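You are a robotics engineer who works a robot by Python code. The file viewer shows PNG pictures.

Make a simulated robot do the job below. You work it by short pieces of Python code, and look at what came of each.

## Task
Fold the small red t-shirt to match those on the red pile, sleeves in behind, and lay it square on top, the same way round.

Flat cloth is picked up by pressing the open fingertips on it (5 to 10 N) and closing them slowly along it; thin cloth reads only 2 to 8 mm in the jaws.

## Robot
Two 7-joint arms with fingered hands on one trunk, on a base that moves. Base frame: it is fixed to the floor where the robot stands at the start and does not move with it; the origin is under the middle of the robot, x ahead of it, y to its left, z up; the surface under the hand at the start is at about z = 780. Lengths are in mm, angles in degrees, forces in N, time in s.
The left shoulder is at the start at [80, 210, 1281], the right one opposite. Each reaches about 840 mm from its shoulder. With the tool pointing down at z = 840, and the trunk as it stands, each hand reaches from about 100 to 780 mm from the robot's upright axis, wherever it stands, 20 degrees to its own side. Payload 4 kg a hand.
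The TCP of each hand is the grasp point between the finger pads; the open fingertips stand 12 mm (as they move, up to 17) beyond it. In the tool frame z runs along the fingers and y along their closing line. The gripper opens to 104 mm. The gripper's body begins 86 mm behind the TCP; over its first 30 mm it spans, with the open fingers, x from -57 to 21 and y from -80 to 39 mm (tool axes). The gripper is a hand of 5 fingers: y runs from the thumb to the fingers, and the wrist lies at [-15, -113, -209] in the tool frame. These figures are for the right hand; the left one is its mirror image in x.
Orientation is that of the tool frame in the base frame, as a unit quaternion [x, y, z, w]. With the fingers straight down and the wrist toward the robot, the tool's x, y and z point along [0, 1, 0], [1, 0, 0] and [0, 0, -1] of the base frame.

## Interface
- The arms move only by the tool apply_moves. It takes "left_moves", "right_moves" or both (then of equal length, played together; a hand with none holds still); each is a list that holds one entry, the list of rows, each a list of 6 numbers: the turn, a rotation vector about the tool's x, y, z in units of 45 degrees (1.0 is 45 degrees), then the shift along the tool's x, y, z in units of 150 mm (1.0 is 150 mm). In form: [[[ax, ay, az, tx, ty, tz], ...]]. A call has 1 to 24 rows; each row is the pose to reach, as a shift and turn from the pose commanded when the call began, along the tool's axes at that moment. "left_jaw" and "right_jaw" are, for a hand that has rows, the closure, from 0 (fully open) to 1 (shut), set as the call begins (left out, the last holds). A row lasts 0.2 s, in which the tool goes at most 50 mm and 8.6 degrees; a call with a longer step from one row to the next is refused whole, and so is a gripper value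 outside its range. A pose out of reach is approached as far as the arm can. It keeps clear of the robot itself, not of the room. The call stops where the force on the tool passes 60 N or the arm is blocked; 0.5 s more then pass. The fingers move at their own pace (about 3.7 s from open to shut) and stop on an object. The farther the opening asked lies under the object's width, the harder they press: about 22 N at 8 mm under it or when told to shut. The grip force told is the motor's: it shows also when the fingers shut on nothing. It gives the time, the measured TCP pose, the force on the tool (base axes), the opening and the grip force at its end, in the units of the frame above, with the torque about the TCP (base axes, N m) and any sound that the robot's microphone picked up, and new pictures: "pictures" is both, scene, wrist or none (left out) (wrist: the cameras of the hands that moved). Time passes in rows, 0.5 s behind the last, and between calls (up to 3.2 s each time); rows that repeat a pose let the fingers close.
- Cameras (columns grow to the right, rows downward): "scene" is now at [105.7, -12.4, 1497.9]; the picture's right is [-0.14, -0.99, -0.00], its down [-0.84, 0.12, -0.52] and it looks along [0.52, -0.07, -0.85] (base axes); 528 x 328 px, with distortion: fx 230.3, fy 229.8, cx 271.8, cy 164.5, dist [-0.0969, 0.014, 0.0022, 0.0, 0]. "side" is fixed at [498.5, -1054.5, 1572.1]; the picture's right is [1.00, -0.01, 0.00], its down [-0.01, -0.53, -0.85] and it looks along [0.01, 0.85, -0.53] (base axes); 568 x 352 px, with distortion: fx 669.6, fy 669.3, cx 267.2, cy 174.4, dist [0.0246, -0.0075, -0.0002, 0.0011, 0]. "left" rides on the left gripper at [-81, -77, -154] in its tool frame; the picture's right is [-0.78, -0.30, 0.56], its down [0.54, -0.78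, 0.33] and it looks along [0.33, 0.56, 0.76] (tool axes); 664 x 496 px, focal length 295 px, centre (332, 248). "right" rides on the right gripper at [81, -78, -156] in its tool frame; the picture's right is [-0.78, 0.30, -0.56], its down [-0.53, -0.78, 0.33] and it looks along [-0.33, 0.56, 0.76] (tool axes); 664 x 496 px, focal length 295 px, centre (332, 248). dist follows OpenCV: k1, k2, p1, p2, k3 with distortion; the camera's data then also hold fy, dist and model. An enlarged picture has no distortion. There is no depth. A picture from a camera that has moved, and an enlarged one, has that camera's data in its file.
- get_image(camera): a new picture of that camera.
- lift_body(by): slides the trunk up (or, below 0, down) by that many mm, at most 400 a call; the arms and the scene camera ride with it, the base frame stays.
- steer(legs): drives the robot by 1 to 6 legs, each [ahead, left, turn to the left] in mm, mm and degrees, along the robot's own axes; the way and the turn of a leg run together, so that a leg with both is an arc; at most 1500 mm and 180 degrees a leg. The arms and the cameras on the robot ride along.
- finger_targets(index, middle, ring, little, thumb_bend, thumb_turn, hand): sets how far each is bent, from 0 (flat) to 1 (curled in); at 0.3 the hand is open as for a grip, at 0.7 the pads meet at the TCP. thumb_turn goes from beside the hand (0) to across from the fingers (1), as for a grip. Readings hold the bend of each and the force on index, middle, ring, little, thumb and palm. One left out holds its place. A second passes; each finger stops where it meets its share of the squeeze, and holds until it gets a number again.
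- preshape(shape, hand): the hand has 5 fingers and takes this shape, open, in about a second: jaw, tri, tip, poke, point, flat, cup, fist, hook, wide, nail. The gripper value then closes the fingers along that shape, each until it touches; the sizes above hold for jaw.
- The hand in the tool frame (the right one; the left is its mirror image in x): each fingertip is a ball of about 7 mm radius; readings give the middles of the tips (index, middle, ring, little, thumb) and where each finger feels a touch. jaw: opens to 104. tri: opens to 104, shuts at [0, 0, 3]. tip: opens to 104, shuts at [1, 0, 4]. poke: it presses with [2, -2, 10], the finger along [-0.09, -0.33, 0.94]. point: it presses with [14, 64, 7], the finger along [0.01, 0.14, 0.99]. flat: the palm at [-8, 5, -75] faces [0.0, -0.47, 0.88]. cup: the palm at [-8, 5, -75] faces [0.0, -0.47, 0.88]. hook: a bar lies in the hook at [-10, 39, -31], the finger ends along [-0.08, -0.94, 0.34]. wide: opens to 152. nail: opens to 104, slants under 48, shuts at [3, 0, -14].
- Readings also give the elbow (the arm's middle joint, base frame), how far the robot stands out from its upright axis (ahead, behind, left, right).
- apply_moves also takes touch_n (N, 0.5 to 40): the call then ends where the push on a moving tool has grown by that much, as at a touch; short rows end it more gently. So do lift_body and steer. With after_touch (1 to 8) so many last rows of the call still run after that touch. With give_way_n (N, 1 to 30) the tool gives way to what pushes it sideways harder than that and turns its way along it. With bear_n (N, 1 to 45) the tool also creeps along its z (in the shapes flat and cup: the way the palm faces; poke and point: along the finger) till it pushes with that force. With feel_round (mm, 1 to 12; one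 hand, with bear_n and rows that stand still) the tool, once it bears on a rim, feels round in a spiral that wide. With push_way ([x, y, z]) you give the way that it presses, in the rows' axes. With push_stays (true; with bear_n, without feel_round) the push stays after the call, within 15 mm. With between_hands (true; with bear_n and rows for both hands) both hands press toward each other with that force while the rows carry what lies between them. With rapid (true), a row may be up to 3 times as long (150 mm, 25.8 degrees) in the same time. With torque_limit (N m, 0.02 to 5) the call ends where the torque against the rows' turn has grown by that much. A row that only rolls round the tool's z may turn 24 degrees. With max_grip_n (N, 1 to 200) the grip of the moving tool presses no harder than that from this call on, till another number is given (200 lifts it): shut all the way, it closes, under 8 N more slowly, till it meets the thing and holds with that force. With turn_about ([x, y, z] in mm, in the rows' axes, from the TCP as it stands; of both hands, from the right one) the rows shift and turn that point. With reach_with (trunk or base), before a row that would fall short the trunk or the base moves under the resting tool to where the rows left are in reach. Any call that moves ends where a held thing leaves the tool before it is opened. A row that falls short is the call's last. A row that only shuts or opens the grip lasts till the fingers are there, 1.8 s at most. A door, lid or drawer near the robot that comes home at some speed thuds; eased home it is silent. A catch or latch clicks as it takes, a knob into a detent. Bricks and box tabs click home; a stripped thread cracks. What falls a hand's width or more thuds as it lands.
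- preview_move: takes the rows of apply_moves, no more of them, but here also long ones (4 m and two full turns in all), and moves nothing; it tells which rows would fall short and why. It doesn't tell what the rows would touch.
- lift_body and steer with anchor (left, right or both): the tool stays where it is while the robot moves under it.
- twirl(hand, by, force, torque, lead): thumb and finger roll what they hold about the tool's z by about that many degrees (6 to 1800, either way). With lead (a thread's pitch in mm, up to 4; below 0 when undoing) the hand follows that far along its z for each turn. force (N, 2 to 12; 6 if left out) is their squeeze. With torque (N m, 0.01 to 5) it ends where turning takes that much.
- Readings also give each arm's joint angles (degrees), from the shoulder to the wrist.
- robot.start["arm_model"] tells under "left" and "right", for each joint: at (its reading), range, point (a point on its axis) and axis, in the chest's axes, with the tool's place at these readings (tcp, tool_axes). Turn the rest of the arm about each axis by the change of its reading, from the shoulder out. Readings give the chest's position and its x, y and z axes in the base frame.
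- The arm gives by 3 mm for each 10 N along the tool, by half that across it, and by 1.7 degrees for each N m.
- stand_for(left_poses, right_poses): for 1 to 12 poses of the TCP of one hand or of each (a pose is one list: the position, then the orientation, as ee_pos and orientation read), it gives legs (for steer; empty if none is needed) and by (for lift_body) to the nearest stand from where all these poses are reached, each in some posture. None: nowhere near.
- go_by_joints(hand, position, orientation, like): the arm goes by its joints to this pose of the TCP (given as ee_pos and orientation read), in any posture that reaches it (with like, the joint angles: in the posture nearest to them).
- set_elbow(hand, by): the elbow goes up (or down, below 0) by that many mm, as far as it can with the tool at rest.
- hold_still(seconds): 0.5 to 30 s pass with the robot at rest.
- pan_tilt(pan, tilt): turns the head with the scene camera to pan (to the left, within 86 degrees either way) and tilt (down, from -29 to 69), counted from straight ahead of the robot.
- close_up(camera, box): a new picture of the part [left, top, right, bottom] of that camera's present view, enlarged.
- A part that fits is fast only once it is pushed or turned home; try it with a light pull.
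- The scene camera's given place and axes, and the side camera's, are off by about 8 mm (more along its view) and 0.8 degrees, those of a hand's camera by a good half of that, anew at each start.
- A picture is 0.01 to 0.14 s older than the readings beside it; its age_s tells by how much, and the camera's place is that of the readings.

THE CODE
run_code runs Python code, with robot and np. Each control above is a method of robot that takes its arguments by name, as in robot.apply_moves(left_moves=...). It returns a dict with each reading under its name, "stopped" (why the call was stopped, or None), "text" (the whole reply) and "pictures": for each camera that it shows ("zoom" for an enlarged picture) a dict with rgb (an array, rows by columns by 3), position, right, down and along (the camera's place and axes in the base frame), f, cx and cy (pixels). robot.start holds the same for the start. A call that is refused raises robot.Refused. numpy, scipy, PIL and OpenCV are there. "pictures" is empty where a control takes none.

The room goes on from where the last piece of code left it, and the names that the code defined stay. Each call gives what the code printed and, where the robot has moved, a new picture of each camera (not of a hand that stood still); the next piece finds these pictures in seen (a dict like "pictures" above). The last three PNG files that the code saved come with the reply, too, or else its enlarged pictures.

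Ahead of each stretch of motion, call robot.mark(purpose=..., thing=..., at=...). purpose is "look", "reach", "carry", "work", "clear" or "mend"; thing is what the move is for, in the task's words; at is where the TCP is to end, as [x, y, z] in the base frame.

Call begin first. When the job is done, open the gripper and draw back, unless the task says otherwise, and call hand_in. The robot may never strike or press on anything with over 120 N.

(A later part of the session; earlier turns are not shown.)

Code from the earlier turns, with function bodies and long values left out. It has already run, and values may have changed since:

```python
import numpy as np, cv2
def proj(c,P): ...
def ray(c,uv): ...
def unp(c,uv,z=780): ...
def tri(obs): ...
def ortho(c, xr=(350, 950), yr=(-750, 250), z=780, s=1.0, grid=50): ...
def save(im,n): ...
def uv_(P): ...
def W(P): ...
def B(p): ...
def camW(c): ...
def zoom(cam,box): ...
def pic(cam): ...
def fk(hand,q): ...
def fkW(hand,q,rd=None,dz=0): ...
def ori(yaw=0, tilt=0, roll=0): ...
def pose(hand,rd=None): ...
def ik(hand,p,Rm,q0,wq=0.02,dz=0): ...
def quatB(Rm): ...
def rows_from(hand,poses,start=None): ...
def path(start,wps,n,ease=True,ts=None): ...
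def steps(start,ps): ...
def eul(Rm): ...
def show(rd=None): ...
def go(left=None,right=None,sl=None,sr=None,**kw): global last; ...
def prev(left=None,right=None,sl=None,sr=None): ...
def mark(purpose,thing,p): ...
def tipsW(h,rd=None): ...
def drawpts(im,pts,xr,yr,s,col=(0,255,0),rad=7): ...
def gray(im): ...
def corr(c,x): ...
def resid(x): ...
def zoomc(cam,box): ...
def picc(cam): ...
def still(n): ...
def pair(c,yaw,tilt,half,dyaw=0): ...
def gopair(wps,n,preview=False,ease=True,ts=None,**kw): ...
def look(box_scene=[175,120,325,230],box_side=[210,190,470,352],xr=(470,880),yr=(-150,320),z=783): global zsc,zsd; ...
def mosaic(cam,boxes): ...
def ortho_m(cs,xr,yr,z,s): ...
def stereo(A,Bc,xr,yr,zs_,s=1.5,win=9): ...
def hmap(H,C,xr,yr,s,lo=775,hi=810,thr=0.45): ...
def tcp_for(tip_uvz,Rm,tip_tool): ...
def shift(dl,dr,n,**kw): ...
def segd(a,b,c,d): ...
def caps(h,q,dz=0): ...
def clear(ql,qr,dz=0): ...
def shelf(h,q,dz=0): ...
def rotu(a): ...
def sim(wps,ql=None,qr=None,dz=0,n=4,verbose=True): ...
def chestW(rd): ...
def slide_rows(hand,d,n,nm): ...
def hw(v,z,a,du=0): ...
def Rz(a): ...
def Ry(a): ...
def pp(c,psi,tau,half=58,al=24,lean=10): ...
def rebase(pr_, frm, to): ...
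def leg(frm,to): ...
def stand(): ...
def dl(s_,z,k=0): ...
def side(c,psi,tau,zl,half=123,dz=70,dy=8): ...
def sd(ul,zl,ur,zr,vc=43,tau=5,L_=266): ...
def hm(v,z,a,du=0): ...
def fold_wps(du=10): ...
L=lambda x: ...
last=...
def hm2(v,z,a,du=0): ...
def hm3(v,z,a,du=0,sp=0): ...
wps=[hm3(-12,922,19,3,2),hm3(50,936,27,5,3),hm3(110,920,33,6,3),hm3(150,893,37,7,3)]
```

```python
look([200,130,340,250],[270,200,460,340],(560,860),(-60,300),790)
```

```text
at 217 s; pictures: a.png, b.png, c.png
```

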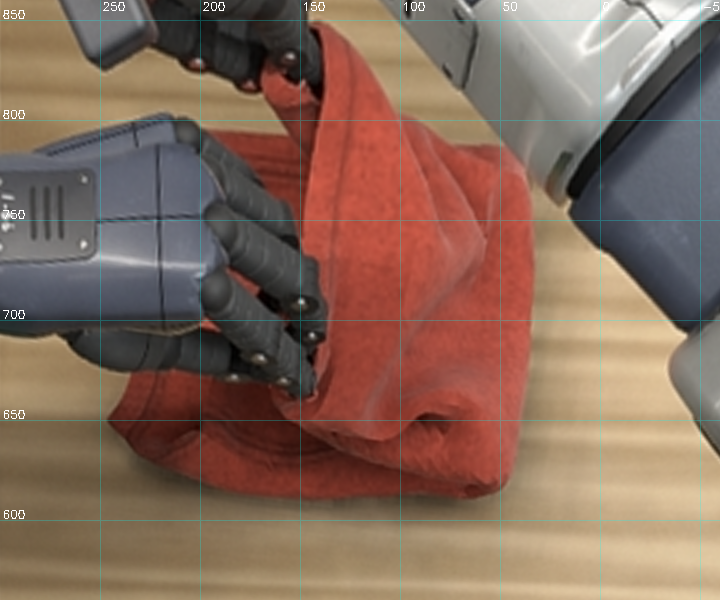

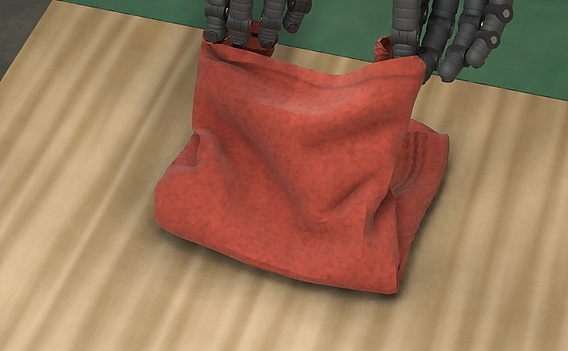

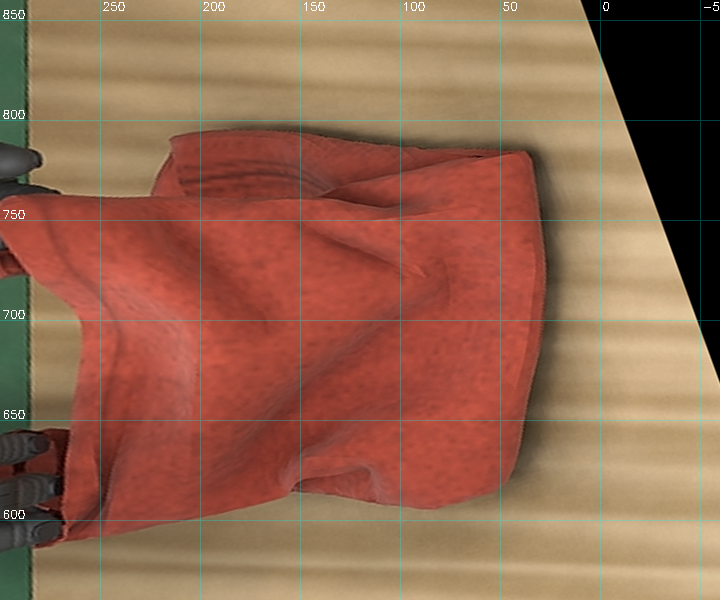

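```python
mark('work','hem of the small red t-shirt, half fold',(634,208,838))
def hm4(pl_,pr_,a):
    l_,r_=hm(0,0,a); return ((np.array(pl_,float),l_[1]),(np.array(pr_,float),r_[1]))
wps=[hm4((634,185,868),(765,188,869),39),hm4((633,208,840),(768,212,841),40)]
sim(wps)
gopair(wps,7)
look([200,130,340,250],[270,200,460,340],(560,860),(-60,300),795)
```

```text
L [ 11   8  -1  74  76 -96 -99] 0 R [-21  54 -39  42  25 -85 -34] 0 clear (34, 'hand', 'cam') shelf 252 149
L [  14    9    0   66   75  -99 -106] 0 R [-28  58 -39  27  26 -77 -35] 0 clear (35, 'hand', 'cam') shelf 252 144
(np.float64(13.8), np.float64(0.6)) (np.float64(14.2), np.float64(0.6))
t 218.8 stopped None
left [633.9 208.4 840.2] yaw,tilt,roll [-88.6  40.9  -1.4] F [-0.6 -0.   2.2] gap 0.0 grip 22.6 ff [0.1, 0.0, 0.0, 0.1, 0.1, 0.0] q [14.0, 9.0, 0.0, 66.0, 75.0, -99.0, -106.0] elbow [357. 358. 981.]
right [768.2 212.9 840.7] yaw,tilt,roll [ 80.6 -38.4  -7.6] F [-0.1 -3.3  0.8] gap 0.0 grip 22.1 ff [0.0, 0.0, 0.0, 0.1, 0.0, 0.0] q [-28.0, 58.0, -38.0, 27.0, 25.0, -77.0, -34.0] elbow [ 553.   36. 1108.]
at 219 s; pictures: scene, right, left, side, a.png, b.png, c.png
```

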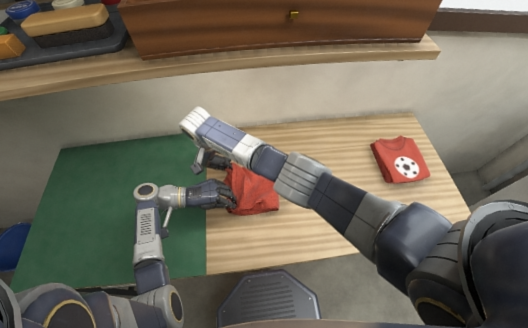

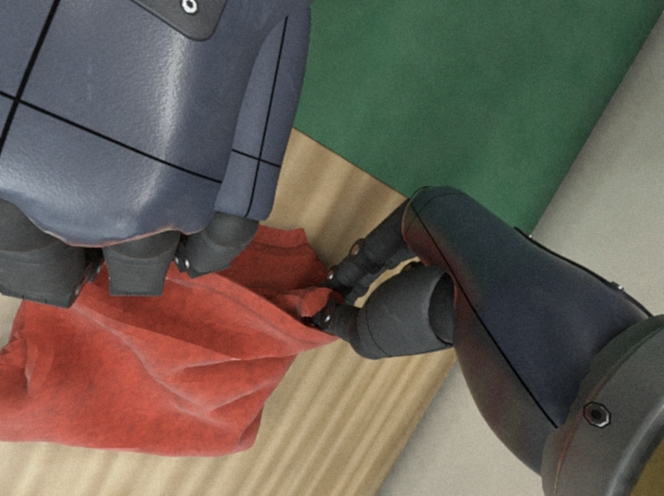

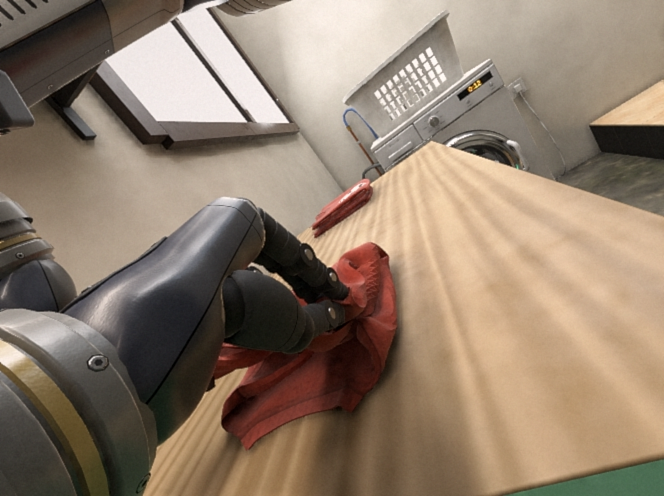

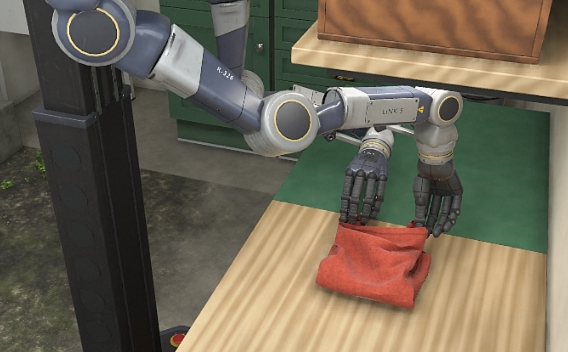

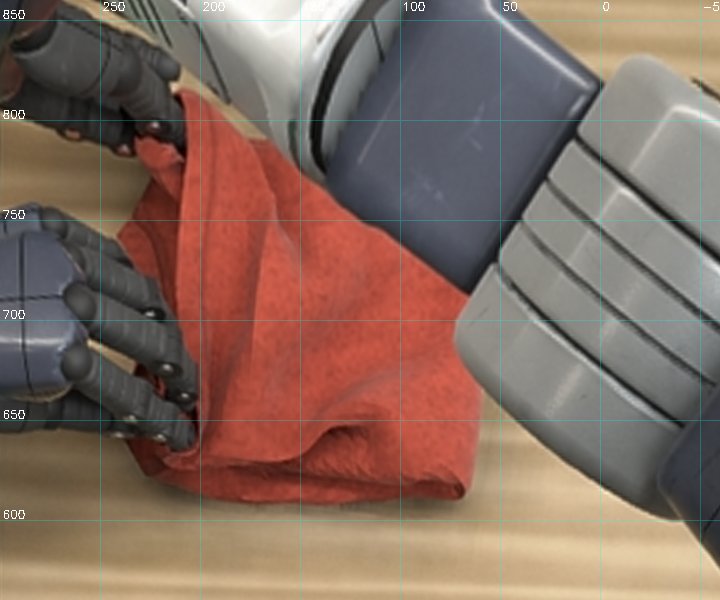

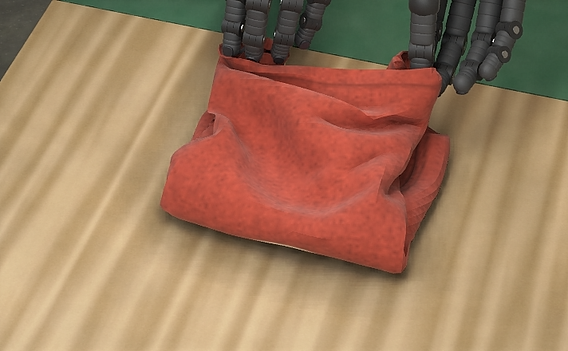

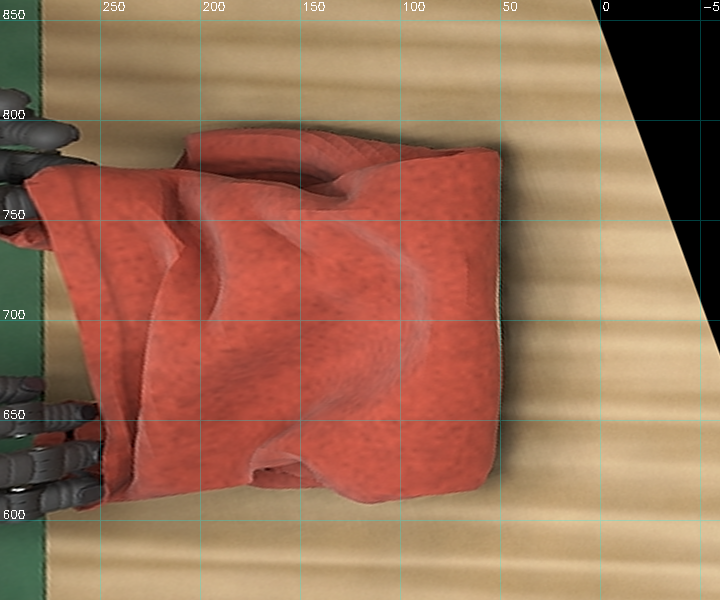

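```python
mark('work','hem of the small red t-shirt, half fold',(632,207,822))
gopair([hm4((632,207,822),(770,210,824),40)],3)
mark('clear','hem of the small red t-shirt',(632,245,850))
last=robot.apply_moves(left_moves=still(4),right_moves=still(4),left_jaw=0.78,right_jaw=0.78); show()
wps=[hm4((632,228,826),(770,228,829),39),hm4((634,245,858),(768,240,862),34)]
sim(wps)
gopair(wps,6)
look([200,130,340,250],[270,200,460,340],(560,860),(-60,300),795)
```

```text
(np.float64(7.5), np.float64(0.1)) (np.float64(6.9), np.float64(0.0))
t 219.9 stopped None
left [631.4 207.2 822.2] yaw,tilt,roll [-88.6  40.9  -1.1] F [1.5 0.  3.4] gap 0.0 grip 22.1 ff [0.0, 0.0, 0.1, 0.0, 0.0, 0.0] q [14.0, 10.0, 0.0, 62.0, 74.0, -98.0, -110.0] elbow [357. 358. 981.]
right [769.8 209.7 823.7] yaw,tilt,roll [ 80.6 -38.4  -7.6] F [-0.1 -4.1  0.9] gap 0.0 grip 21.9 ff [0.0, 0.0, 0.0, 0.1, 0.0, 0.0] q [-29.0, 58.0, -38.0, 24.0, 25.0, -74.0, -35.0] elbow [ 550.   40. 1108.]
t 222.2 stopped None
left [631.5 207.3 822.3] yaw,tilt,roll [-88.6  40.9  -1.1] F [1.5 0.2 3.3] gap 25.7 grip 0.0 ff [0.0, 0.0, 0.0, 0.0, 0.1, 0.0] q [14.0, 10.0, 0.0, 62.0, 74.0, -98.0, -110.0] elbow [357. 358. 981.]
right [770.  209.  824.2] yaw,tilt,roll [ 80.7 -38.4  -7.6] F [-0.6 -4.   1. ] gap 22.0 grip 0.0 ff [0.1, 0.0, 0.0, 0.0, 0.0, 0.0] q [-29.0, 58.0, -38.0, 24.0, 25.0, -74.0, -35.0] elbow [ 551.   39. 1107.]
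L [  16   11    1   63   72 -101 -109] 0 R [-32  61 -37  18  27 -72 -36] 0 clear (37, 'hand', 'cam') shelf 252 136
L [  17   10    1   73   69 -104 -101] 0 R [-27  59 -36  31  27 -77 -34] 0 clear (38, 'hand', 'cam') shelf 252 143
(np.float64(11.7), np.float64(1.6)) (np.float64(11.2), np.float64(1.6))
t 224.2 stopped None
left [634.  245.1 857.9] yaw,tilt,roll [-88.2  35.1  -1.4] F [ 1.  -0.4 -0.4] gap 25.7 grip 0.1 ff [0.0, 0.0, 0.0, 0.0, 0.0, 0.0] q [17.0, 10.0, 2.0, 73.0, 69.0, -104.0, -101.0] elbow [359. 360. 981.]
right [767.6 239.8 862.2] yaw,tilt,roll [ 80.  -32.3  -6.5] F [-0.  -2.2 -2.9] gap 22.0 grip 0.0 ff [0.1, 0.0, 0.0, 0.0, 0.1, 0.0] q [-28.0, 58.0, -36.0, 32.0, 27.0, -78.0, -34.0] elbow [ 553.   35. 1108.]
at 224 s; pictures: scene, right, left, side, a.png, b.png, c.png
```

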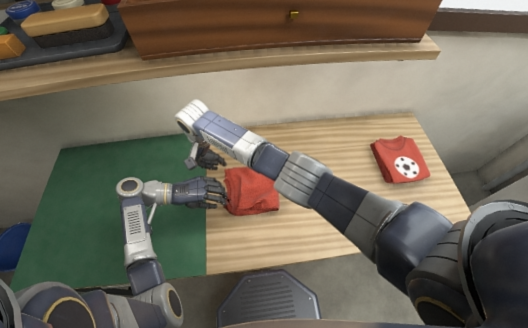

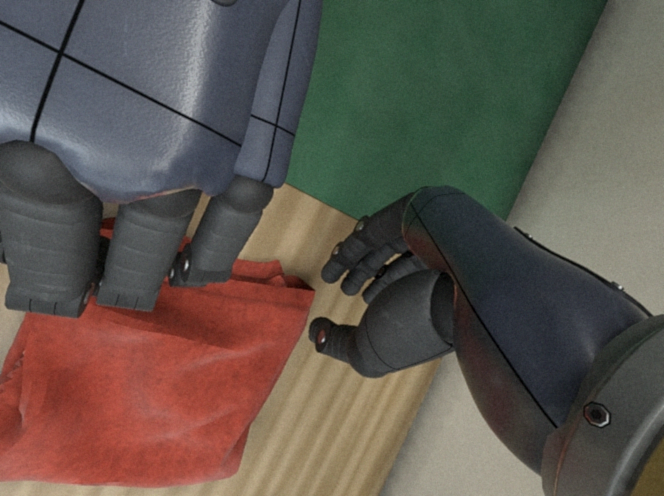

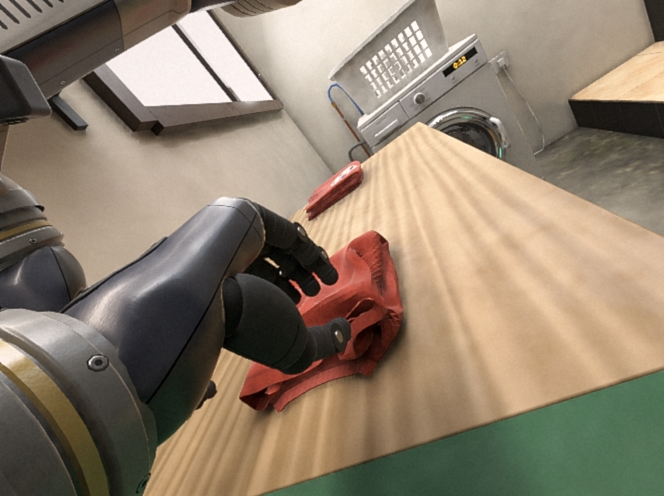

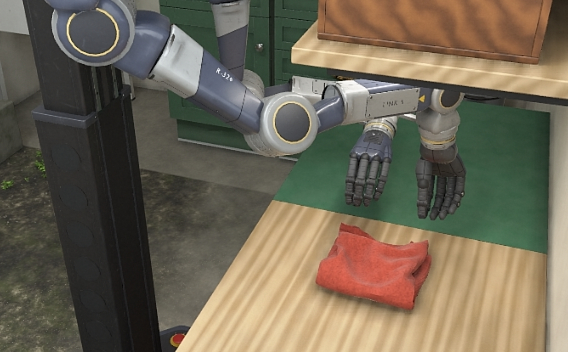

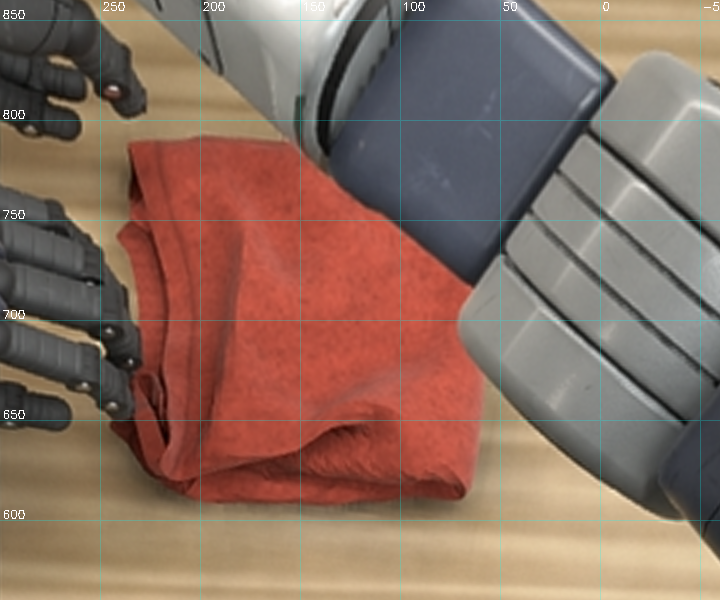

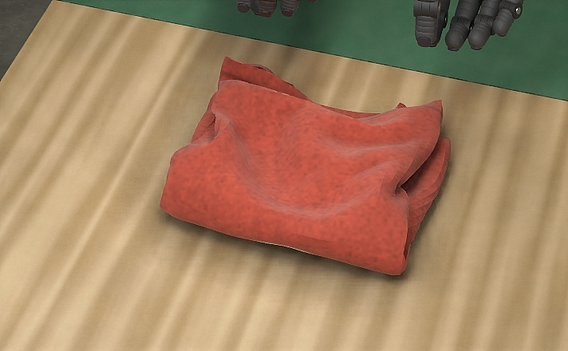

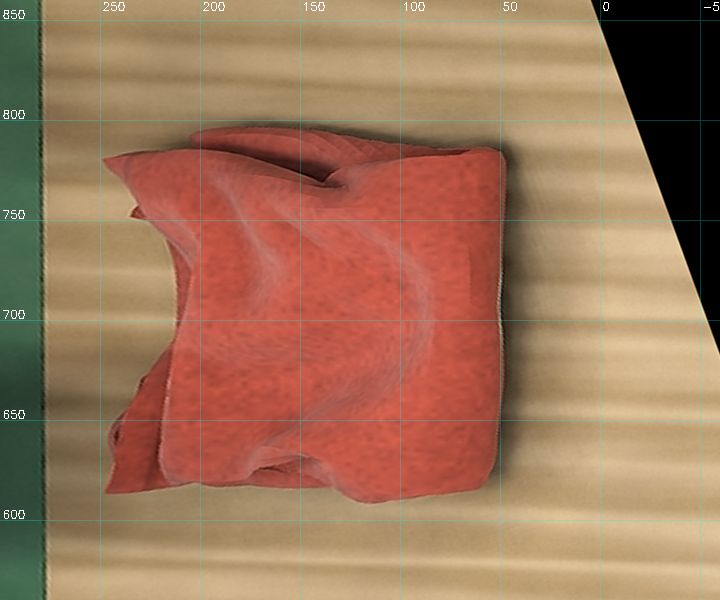

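```python
zp=zoomc('scene',[355,120,445,196])
save(ortho(zp,(600,880),(-560,-280),z=815,s=3),'a.png')
save(zoomc('right',[0,210,360,490])['rgb'],'b.png')
save(zoomc('left',[210,210,450,430])['rgb'],'c.png')
```

```text
at 224 s; pictures: a.png, b.png, c.png
```

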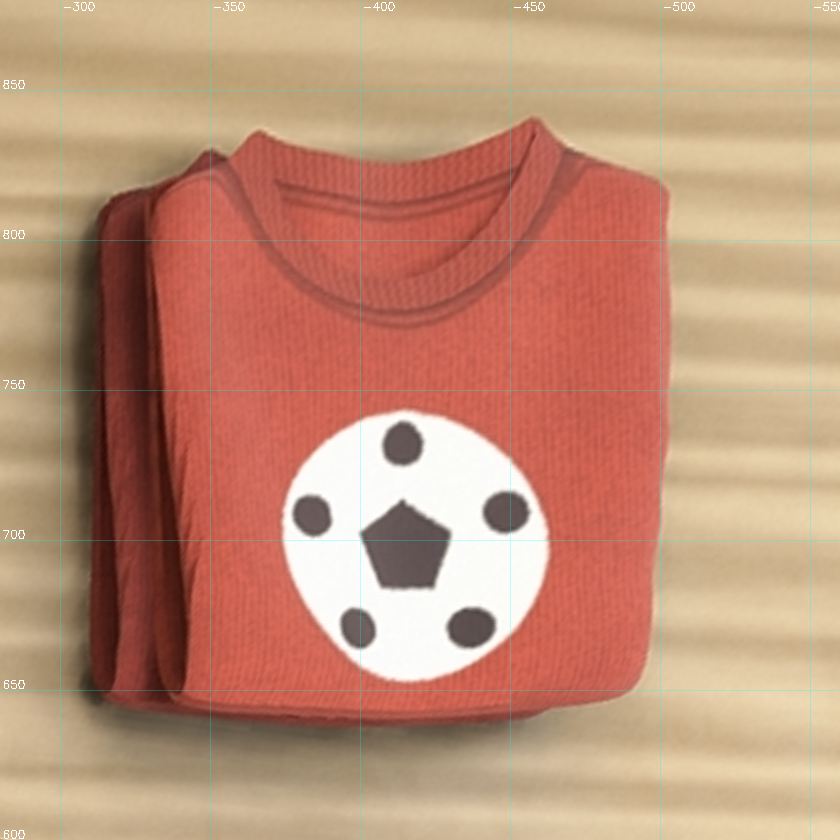

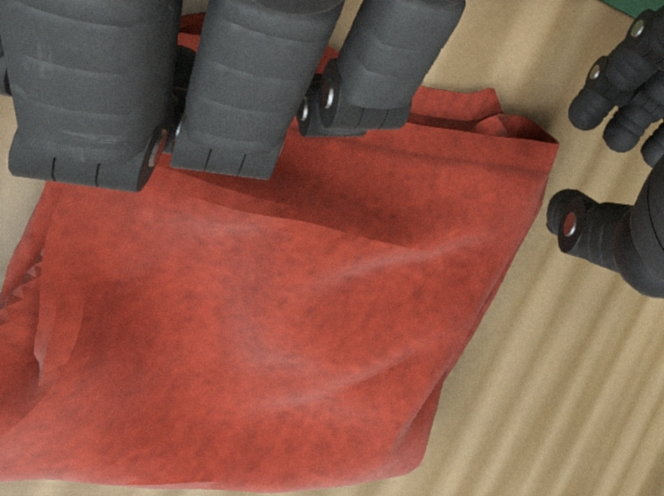

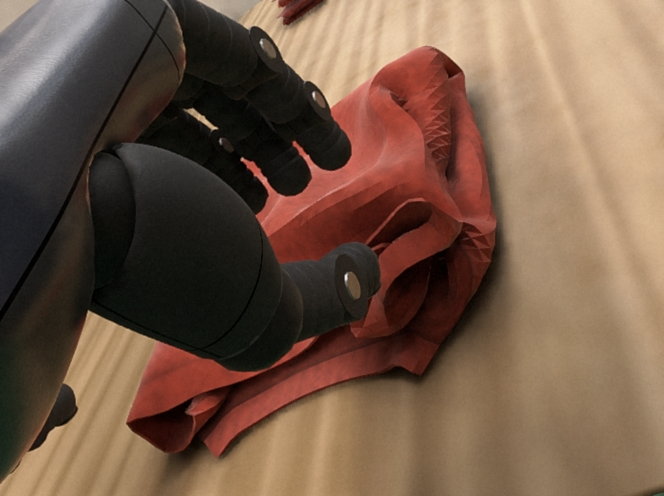

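```python
def solve_pair(pair,seeds=None,dz=0):
    out=[]
    for h,(p,Rm) in zip(('left','right'),pair):
        q0=np.array([-10,20,-15,80,0,-70,0.]) if h=='left' else np.array([20,10,-25,80,0,-70,0.])
        q,e=ik(h,p,Rm,q0,dz=dz); out.append((q,e))
    return out
for st in [(225,260,-38),(225,330,-38),(225,330,-50),(225,400,-50),(225,300,-60),(225,380,-65)]:
    OV=st; print(st)
    pre=pp((698,85,880),-90,-6,56,18,12)
    (ql,el),(qr,er)=solve_pair(pre)
    sim([pre,pp((698,80,797),-90,-6,56,18,12),pp((690,130,920),-90,15,58,18,12),pp((660,170,1030),-80,30,58,18,12)],ql,qr,n=3)
OV=None
```

```text
(225, 260, -38)
L [ 13  41  -2  54  38 -99 -72] 0 R [-35  30 -30  74 -22 -93 100] 0 clear (10, 'fore', 'cam') shelf 135 184
L [ 12  41  -2  37  38 -85 -81] 0 R [-36  27 -31  61 -23 -80 107] 0 clear (10, 'fore', 'cam') shelf 135 263
L [  21   32    6   67   53 -106  -83] 0 R [ -49   38  -37   63  -33 -108  104] 0 clear (-27, 'upper', 'fore') shelf 147 191
L [  25   24   17   93   70 -114  -69] 0 R [ -61   37  -28   76  -58 -115   79] 0 clear (-52, 'upper', 'fore') shelf 106 146
(225, 330, -38)
L [  5  49   0  40  37 -91 -70] 0 R [-25  27 -29  78 -22 -88  91] 0 clear (25, 'cam', 'cam') shelf 123 184
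L [  4  53   0  17  38 -75 -81] 0 R [-25  24 -30  65 -24 -75  98] 0 clear (25, 'cam', 'cam') shelf 115 263
L [ 12  36   8  61  51 -99 -80] 0 R [ -38   32  -38   72  -37 -103   97] 0 clear (-5, 'fore', 'cam') shelf 144 191
L [  14   25   17   92   66 -105  -67] 0 R [ -39   34  -47   87  -49 -115   78] 0 clear (1, 'fore', 'cam') shelf 106 146
(225, 330, -50)
L [ 19  40   0  55  37 -97 -69] 0 R [-37  35 -29  67 -18 -84  90] 0 clear (19, 'fore', 'cam') shelf 122 184
L [ 19  40   0  39  37 -84 -78] 0 R [-38  33 -30  53 -20 -70  98] 0 clear (19, 'fore', 'cam') shelf 122 263
L [  27   30    9   70   52 -104  -80] 0 R [-49  39 -37  63 -33 -98  97] 0 clear (-14, 'fore', 'cam') shelf 134 191
L [  31   20   18   98   69 -111  -67] 0 R [ -48   40  -47   80  -44 -110   80] 0 clear (-31, 'upper', 'fore') shelf 106 146
(225, 400, -50)
L [ 12  49   2  41  36 -89 -67] 0 R [-29  34 -27  67 -17 -78  82] 0 clear (25, 'cam', 'cam') shelf 111 184
L [ 12  52   2  18  37 -73 -78] 0 R [-30  33 -28  53 -19 -65  89] 0 clear (25, 'cam', 'cam') shelf 103 263
L [ 19  35  10  63  50 -96 -77] 0 R [-39  35 -36  68 -35 -91  90] 0 clear (6, 'fore', 'cam') shelf 129 191
L [  20   22   18   95   64 -101  -65] 0 R [ -38   34  -44   87  -47 -101   73] 0 clear (12, 'fore', 'cam') shelf 106 146
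(225, 300, -60)
L [  34   32    4   68   35 -106  -73] 0 R [-50  41 -29  57 -16 -81  93] 0 clear (0, 'fore', 'cam') shelf 123 184
L [ 34  31   4  53  34 -93 -81] 0 R [-52  40 -30  42 -18 -67 100] 0 clear (-4, 'fore', 'cam') shelf 124 263
L [  43   25   13   77   51 -113  -84] 0 R [-62  45 -37  52 -30 -95 100] 0 clear (-58, 'upper', 'fore') shelf 127 191
L [  70   18   -4  100   80 -115  -67] 0 R [ -60   45  -47   71  -40 -107   83] 0 clear (-77, 'upper', 'fore') shelf 106 146
(225, 380, -65)
L [ 32  37   4  60  35 -99 -69] 0 R [-46  44 -27  52 -13 -73  84] 0 clear (16, 'fore', 'cam') shelf 116 184
L [ 32  36   4  45  34 -86 -78] 0 R [-49  44 -28  35 -15 -58  91] 0 clear (15, 'fore', 'cam') shelf 116 263
L [  40   27   13   74   51 -106  -80] 0 R [-55  44 -36  54 -31 -86  93] 0 clear (-17, 'fore', 'cam') shelf 124 191
L [  43   18   22  101   69 -112  -67] 0 R [-52  41 -45  77 -41 -97  76] 0 clear (-40, 'upper', 'fore') shelf 106 146
at 224 s; pictures: none, as the robot has not moved
```

```python
zz=zoomc('scene',[0,200,264,328]); save(zz['rgb'],'a.png')
save(ortho(picc('scene'),(0,900),(-100,1300),z=15,s=0.7,grid=100),'b.png')
for st in [(235,340,-35),(235,370,-42),(235,400,-48)]:
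    OV=st; print(st)
    pre=pp((698,85,880),-90,-6,56,18,12)
    (ql,el),(qr,er)=solve_pair(pre)
    sim([pre,pp((698,80,797),-90,-6,56,18,12),pp((696,85,880),-88,5,58,18,12),pp((685,95,960),-78,18,58,18,12),pp((660,90,1030),-60,28,58,18,12),pp((640,90,1030),-40,30,58,18,12)],ql,qr,n=3)
OV=None
```

```text
(235, 340, -35)
L [  0  51   0  36  37 -88 -69] 0 R [-19  23 -30  83 -23 -89  89] 0 clear (25, 'cam', 'cam') shelf 117 184
L [ -1  57   1  10  38 -71 -82] 0 R [-19  20 -31  71 -25 -75  96] 0 clear (25, 'cam', 'cam') shelf 103 263
L [  2  44   4  45  43 -87 -75] 0 R [-21  22 -34  81 -33 -89  90] 0 clear (26, 'cam', 'cam') shelf 130 206
L [  2  31  11  74  51 -89 -65] 0 R [-20  20 -40  94 -43 -93  75] 0 clear (29, 'cam', 'cam') shelf 140 175
L [ -4  16  13 104  49 -77 -48] 0 R [ -9   9 -40 114 -44 -75  49] 0 clear (28, 'cam', 'cam') shelf 100 162
L [-12  -1   7 121  26 -55 -23] 0 R [  3  -2 -30 121 -13 -51  12] 0 clear (27, 'cam', 'cam') shelf 112 167
(235, 370, -42)
L [  5  49   0  40  37 -88 -67] 0 R [-23  27 -29  77 -20 -84  85] 0 clear (25, 'cam', 'cam') shelf 111 184
L [  5  53   1  17  38 -73 -79] 0 R [-23  25 -30  65 -22 -71  92] 0 clear (25, 'cam', 'cam') shelf 104 263
L [  7  42   5  48  43 -86 -73] 0 R [-25  26 -33  76 -31 -84  87] 0 clear (26, 'cam', 'cam') shelf 123 206
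L [  7  30  10  77  51 -89 -64] 0 R [-22  23 -38  90 -40 -87  73] 0 clear (29, 'cam', 'cam') shelf 139 175
L [  1  15  12 106  48 -75 -46] 0 R [ -9  14 -40 110 -37 -71  46] 0 clear (28, 'cam', 'cam') shelf 100 162
L [ -7  -3   5 122  22 -53 -19] 0 R [  6   6 -34 115  -4 -51   8] 0 clear (27, 'cam', 'cam') shelf 112 167
(235, 400, -48)
L [  9  48   1  41  36 -88 -66] 0 R [-26  31 -28  71 -17 -80  82] 0 clear (25, 'cam', 'cam') shelf 107 184
L [  9  52   2  19  37 -73 -77] 0 R [-26  29 -29  58 -20 -66  88] 0 clear (25, 'cam', 'cam') shelf 100 263
L [ 11  41   5  49  43 -86 -72] 0 R [-27  29 -32  71 -28 -80  84] 0 clear (26, 'cam', 'cam') shelf 117 206
L [ 11  29  11  78  50 -87 -63] 0 R [-24  26 -37  86 -36 -82  70] 0 clear (29, 'cam', 'cam') shelf 130 175
L [  5  14  12 107  47 -73 -44] 0 R [-10  18 -39 105 -31 -66  43] 0 clear (28, 'cam', 'cam') shelf 100 162
L [ -4  -3   5 122  18 -52 -15] 0 R [  7  13 -38 108   4 -50   6] 0 clear (27, 'cam', 'cam') shelf 112 167
at 224 s; pictures: a.png, b.png
```

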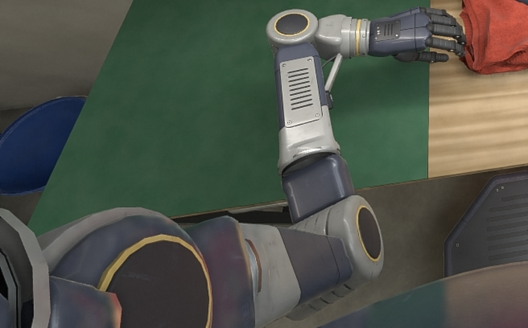

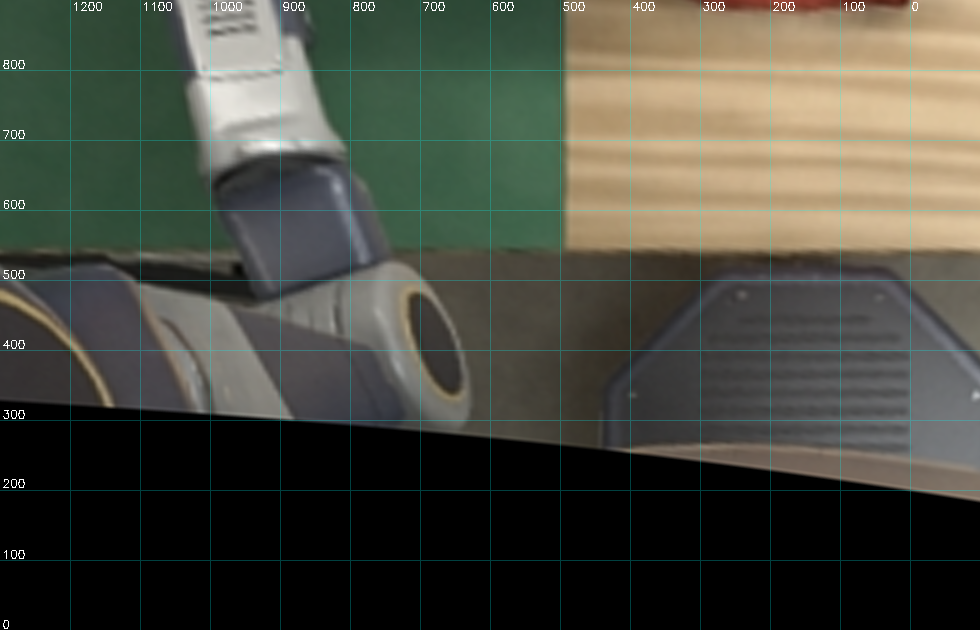

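```python
ST=(240,355,-42)
pre=pp((698,85,885),-90,-2,60,18,12)
here=stand()
preh=tuple(rebase(x,ST,here) for x in pre)
print([ (np.round(p),np.round(eul(Rm))) for p,Rm in preh])
w1=(((665,315,895),ori(-80,15,-5)),((745,150,900),ori(40,-12,0)))
w2=(((750,335,895),ori(-72,5,-10)),((715,150,895),ori(-5,-3,8)))
wps=[w1,w2,preh]
sim(wps,n=5)
pl,pr=gopair(wps,20,preview=True)
```

```text
[(array([815., 290., 885.]), array([-66.,   2., -12.])), (array([726., 210., 885.]), array([-30.,   2.,  12.]))]
L [  20   17    1   84   53 -109  -84] 0 R [ -5  32 -27  80  17 -83  -6] 0 clear (42, 'hand', 'cam') shelf 187 125
L [  17   34   -2   65   45 -102  -75] 0 R [-12  16 -25  95 -11 -80  45] 0 clear (109, 'hand', 'hand') shelf 165 149
L [  9  44  -3  48  42 -90 -68] 0 R [-28  25 -28  79 -26 -87  87] 0 clear (33, 'cam', 'cam') shelf 170 174
(np.float64(19.7), np.float64(2.9)) (np.float64(16.3), np.float64(7.4))
every row is in reach
left fingertips at the last pose, as now bent (base frame): [[859.0, -42.0, 883.0], [876.0, -41.0, 880.0], [892.0, -40.0, 881.0], [910.0, -41.0, 889.0], [863.0, -2.0, 883.0]]
right fingertips at the last pose, as now bent (base frame): [[770.0, -75.0, 882.0], [757.0, -85.0, 879.0], [744.0, -96.0, 879.0], [732.0, -108.0, 888.0], [742.0, -49.0, 881.0]]
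at 224 s; pictures: scene, side
```

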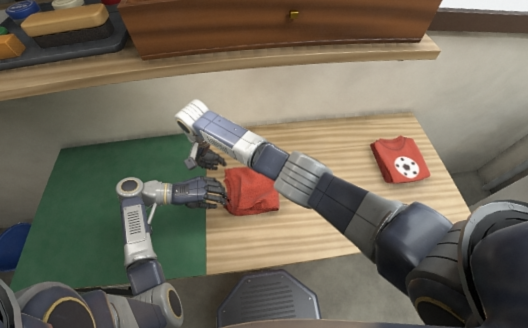

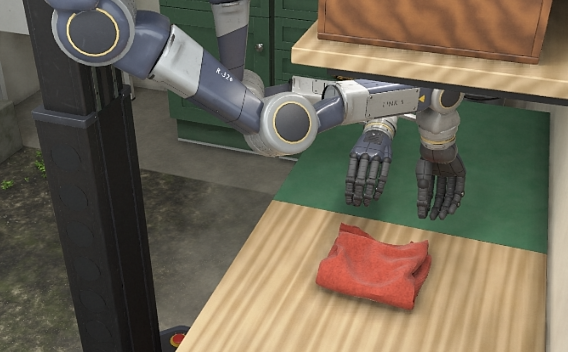

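```python
mark('reach','fold edge of the folded red t-shirt',(755,85,885))
gopair(wps,20,left_jaw=0.58,right_jaw=0.58)
if last['stopped'] is None:
    last=robot.steer(legs=[leg(stand(),ST)]); show(); print(stand())
zsc=zoomc('scene',[170,110,340,260]); zsd=zoomc('side',[280,200,460,330])
save(ortho(zsc,(560,860),(-60,300),z=795,s=2),'a.png'); save(ortho(picc('left'),(560,860),(-60,300),z=795,s=2),'b.png'); save(ortho(picc('right'),(560,860),(-60,300),z=795,s=2),'c.png')
```

```text
(np.float64(19.7), np.float64(2.9)) (np.float64(16.3), np.float64(7.4))
t 228.6 stopped None
left [814.9 289.5 885.2] yaw,tilt,roll [-66.2   1.9 -11.8] F [0.2 1.1 0. ] gap 44.1 grip 0.0 ff [0.0, 0.1, 0.0, 0.0, 0.0, 0.0] q [9.0, 44.0, -2.0, 49.0, 42.0, -91.0, -68.0] elbow [ 519.  383. 1050.]
right [725.5 209.4 884.1] yaw,tilt,roll [-30.2   1.8  11.8] F [-1.1 -2.5 -2.1] gap 42.1 grip 0.1 ff [0.0, 0.1, 0.1, 0.0, 0.1, 0.0] q [-27.0, 26.0, -30.0, 79.0, -26.0, -88.0, 88.0] elbow [ 436.  -25. 1003.]
t 231.0 stopped None
left [757.1  74.4 885. ] yaw,tilt,roll [-109.     2.   -11.8] F [ 0.2  0.1 -0.4] gap 44.1 grip 0.0 ff [0.0, 0.0, 0.1, 0.1, 0.1, 0.0] q [9.0, 44.0, -2.0, 49.0, 42.0, -91.0, -68.0] elbow [ 604.  344. 1050.]
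right [637.5  76.4 884.2] yaw,tilt,roll [-73.    1.8  11.9] F [-1.6  0.   0.1] gap 42.1 grip 0.0 ff [0.0, 0.0, 0.1, 0.1, 0.0, 0.0] q [-27.0, 26.0, -30.0, 79.0, -26.0, -88.0, 88.0] elbow [ 265.  102. 1003.]
(np.float64(240.33557241759516), np.float64(349.4380955630151), -42.6)
at 231 s; pictures: scene, right, left, side, a.png, b.png, c.png
```

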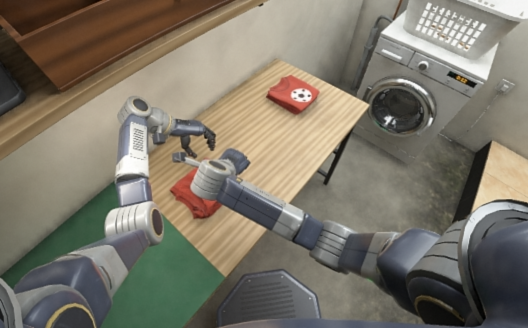

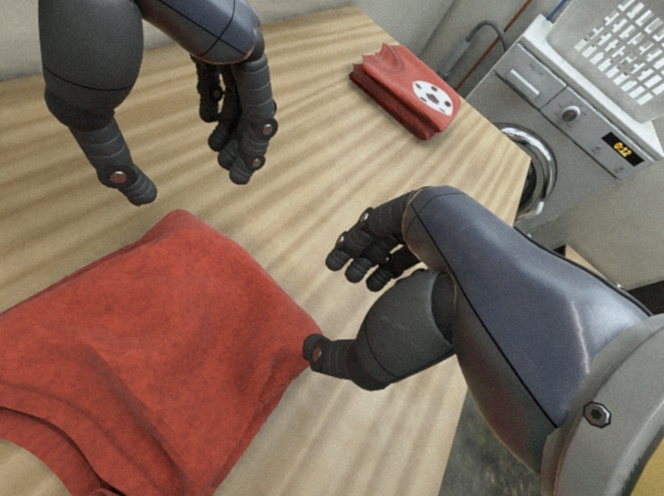

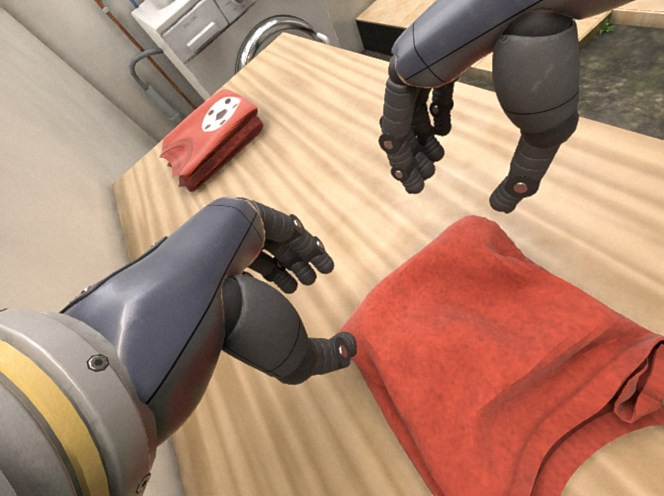

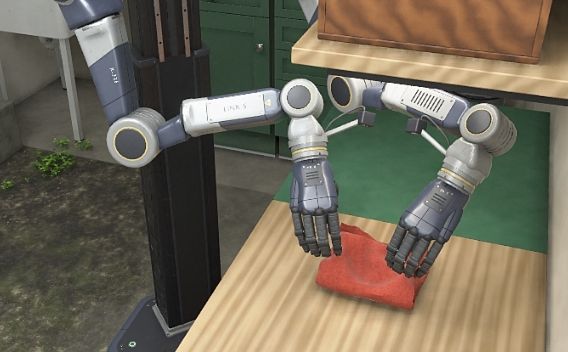

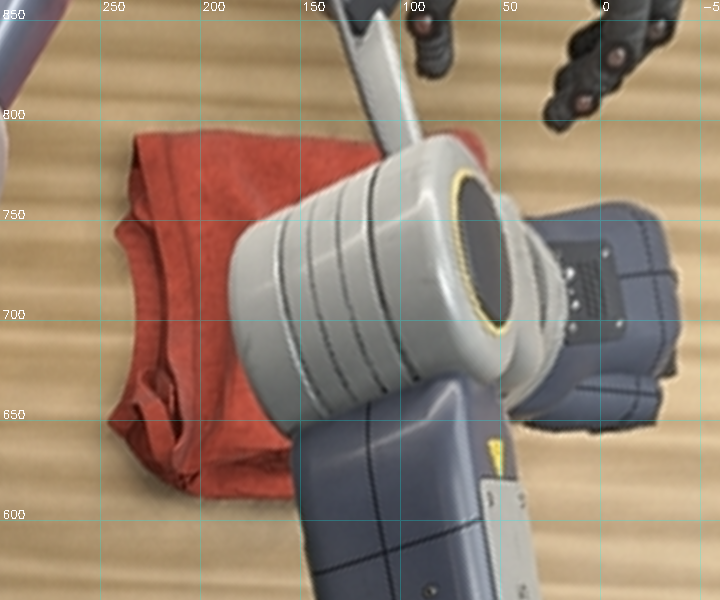

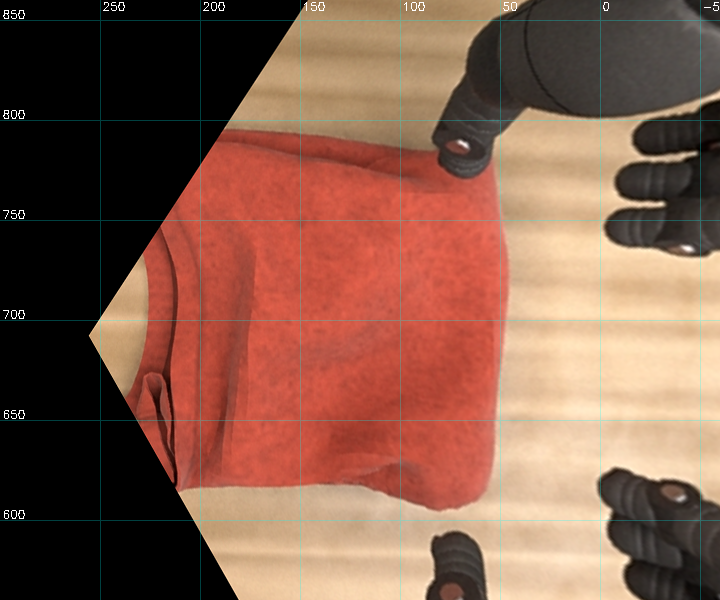

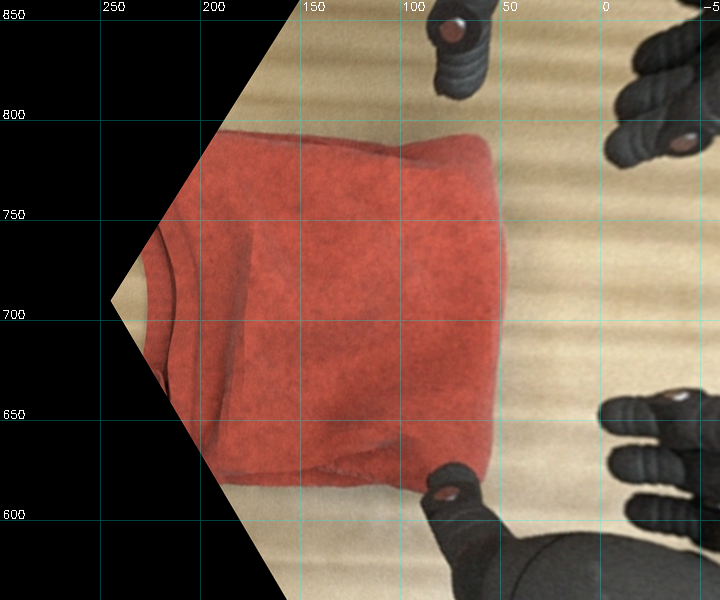

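```python
def tips_at(hand,ps): 
    return np.array([ps[0]+ps[1]@np.array(t) for t in last[hand+'_fingertips']])
for tau in (-6,-9):
    g=pp((698.5,68,797),-90,tau,54,18,12)
    print(tau); print(np.round(tips_at('left',g[0]),1)); print(np.round(tips_at('right',g[1]),1))
g=pp((698.5,68,799),-90,-8,54,18,12)
sim([g]); gopair([g],8,preview=True)
```

```text
-6
[[736.8  43.1 792.8]
 [753.5  37.  788.6]
 [768.8  32.1 790.2]
 [785.1  24.5 797.2]
 [760.8  97.4 796.7]]
[[660.   43.2 793.4]
 [644.6  38.1 789.8]
 [628.   32.5 789.2]
 [612.6  25.2 797.9]
 [635.8  97.6 795.2]]
-9
[[736.8  43.4 791.5]
 [753.5  37.5 787. ]
 [768.8  32.5 788.3]
 [785.1  24.5 794.9]
 [760.8  97.4 798.2]]
[[660.   43.5 792.1]
 [644.6  38.5 788.2]
 [628.   33.  787.4]
 [612.6  25.2 795.7]
 [635.8  97.6 796.7]]
L [  6  48  -4  27  39 -77 -73] 0 R [-25  24 -28  67 -21 -71  91] 0 clear (21, 'cam', 'cam') shelf 106 258
(np.float64(13.3), np.float64(1.0)) (np.float64(13.3), np.float64(0.9))
every row is in reach
left fingertips at the last pose, as now bent (base frame): [[703.0, -224.0, 795.0], [716.0, -234.0, 791.0], [728.0, -245.0, 791.0], [742.0, -258.0, 799.0], [745.0, -182.0, 800.0]]
right fingertips at the last pose, as now bent (base frame): [[631.0, -196.0, 795.0], [615.0, -195.0, 791.0], [598.0, -194.0, 791.0], [581.0, -196.0, 798.0], [629.0, -137.0, 798.0]]
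at 231 s; pictures: scene, side
```

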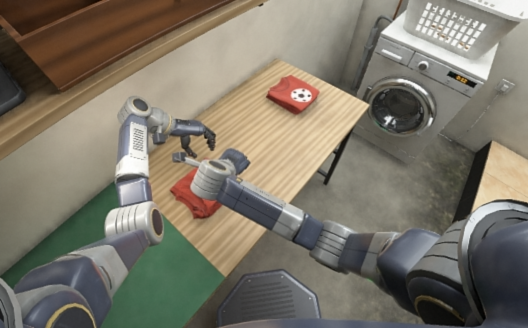

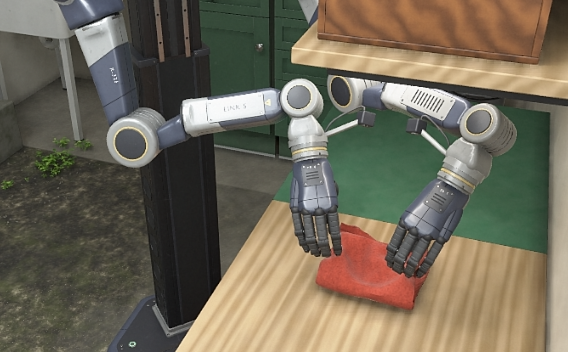

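```python
g=pp((698.5,68,798),-90,-5,54,18,12)
mark('reach','fold edge of the folded red t-shirt',g[0][0])
gopair([pp((698.5,68,830),-90,-5,55,18,12),g],8)
last=robot.apply_moves(left_moves=still(5),right_moves=still(5),bear_n=7); show()
print(np.round(tipsW('left')));print(np.round(tipsW('right')))
save(zoomc('left',[240,130,600,400])['rgb'],'a.png'); save(zoomc('right',[70,130,430,400])['rgb'],'b.png'); save(zoomc('side',[290,220,450,330])['rgb'],'c.png')
```

```text
(np.float64(13.5), np.float64(0.9)) (np.float64(13.4), np.float64(0.9))
t 233.0 stopped None
left [753.   68.3 799.4] yaw,tilt,roll [-107.3   -1.   -12.9] F [-0.8 -1.   5.6] gap 43.7 grip 0.1 ff [0.1, 0.1, 0.0, 0.1, 0.1, 0.0] q [7.0, 46.0, -3.0, 30.0, 41.0, -77.0, -76.0] elbow [ 607.  334. 1058.]
right [644.   68.6 799.3] yaw,tilt,roll [-72.5  -1.   13. ] F [-1.1 -0.5  3.5] gap 42.5 grip 0.1 ff [0.0, 0.0, 0.0, 0.0, 0.1, 0.1] q [-26.0, 24.0, -29.0, 66.0, -25.0, -72.0, 93.0] elbow [254. 103. 998.]
t 234.3 stopped None
left [752.2  68.2 798.6] yaw,tilt,roll [-107.3   -1.2  -12.7] F [ 0.2 -0.7  6. ] gap 44.8 grip 0.1 ff [0.1, 0.1, 0.1, 0.0, 0.1, 0.0] q [7.0, 46.0, -3.0, 30.0, 41.0, -77.0, -76.0] elbow [ 607.  334. 1058.]
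right [645.1  69.  797. ] yaw,tilt,roll [-72.6  -1.1  13. ] F [-3.6  0.8  4.7] gap 43.0 grip 0.0 ff [0.0, 0.1, 0.1, 0.1, 0.0, 0.0] q [-26.0, 24.0, -29.0, 65.0, -24.0, -72.0, 93.0] elbow [256. 104. 999.]
[[737.  43. 795.]
 [753.  37. 791.]
 [769.  32. 792.]
 [785.  25. 800.]
 [761.  97. 797.]]
[[661.  44. 794.]
 [645.  39. 790.]
 [629.  33. 790.]
 [613.  26. 799.]
 [636.  98. 795.]]
at 234 s; pictures: scene, right, left, side, a.png, b.png, c.png
```

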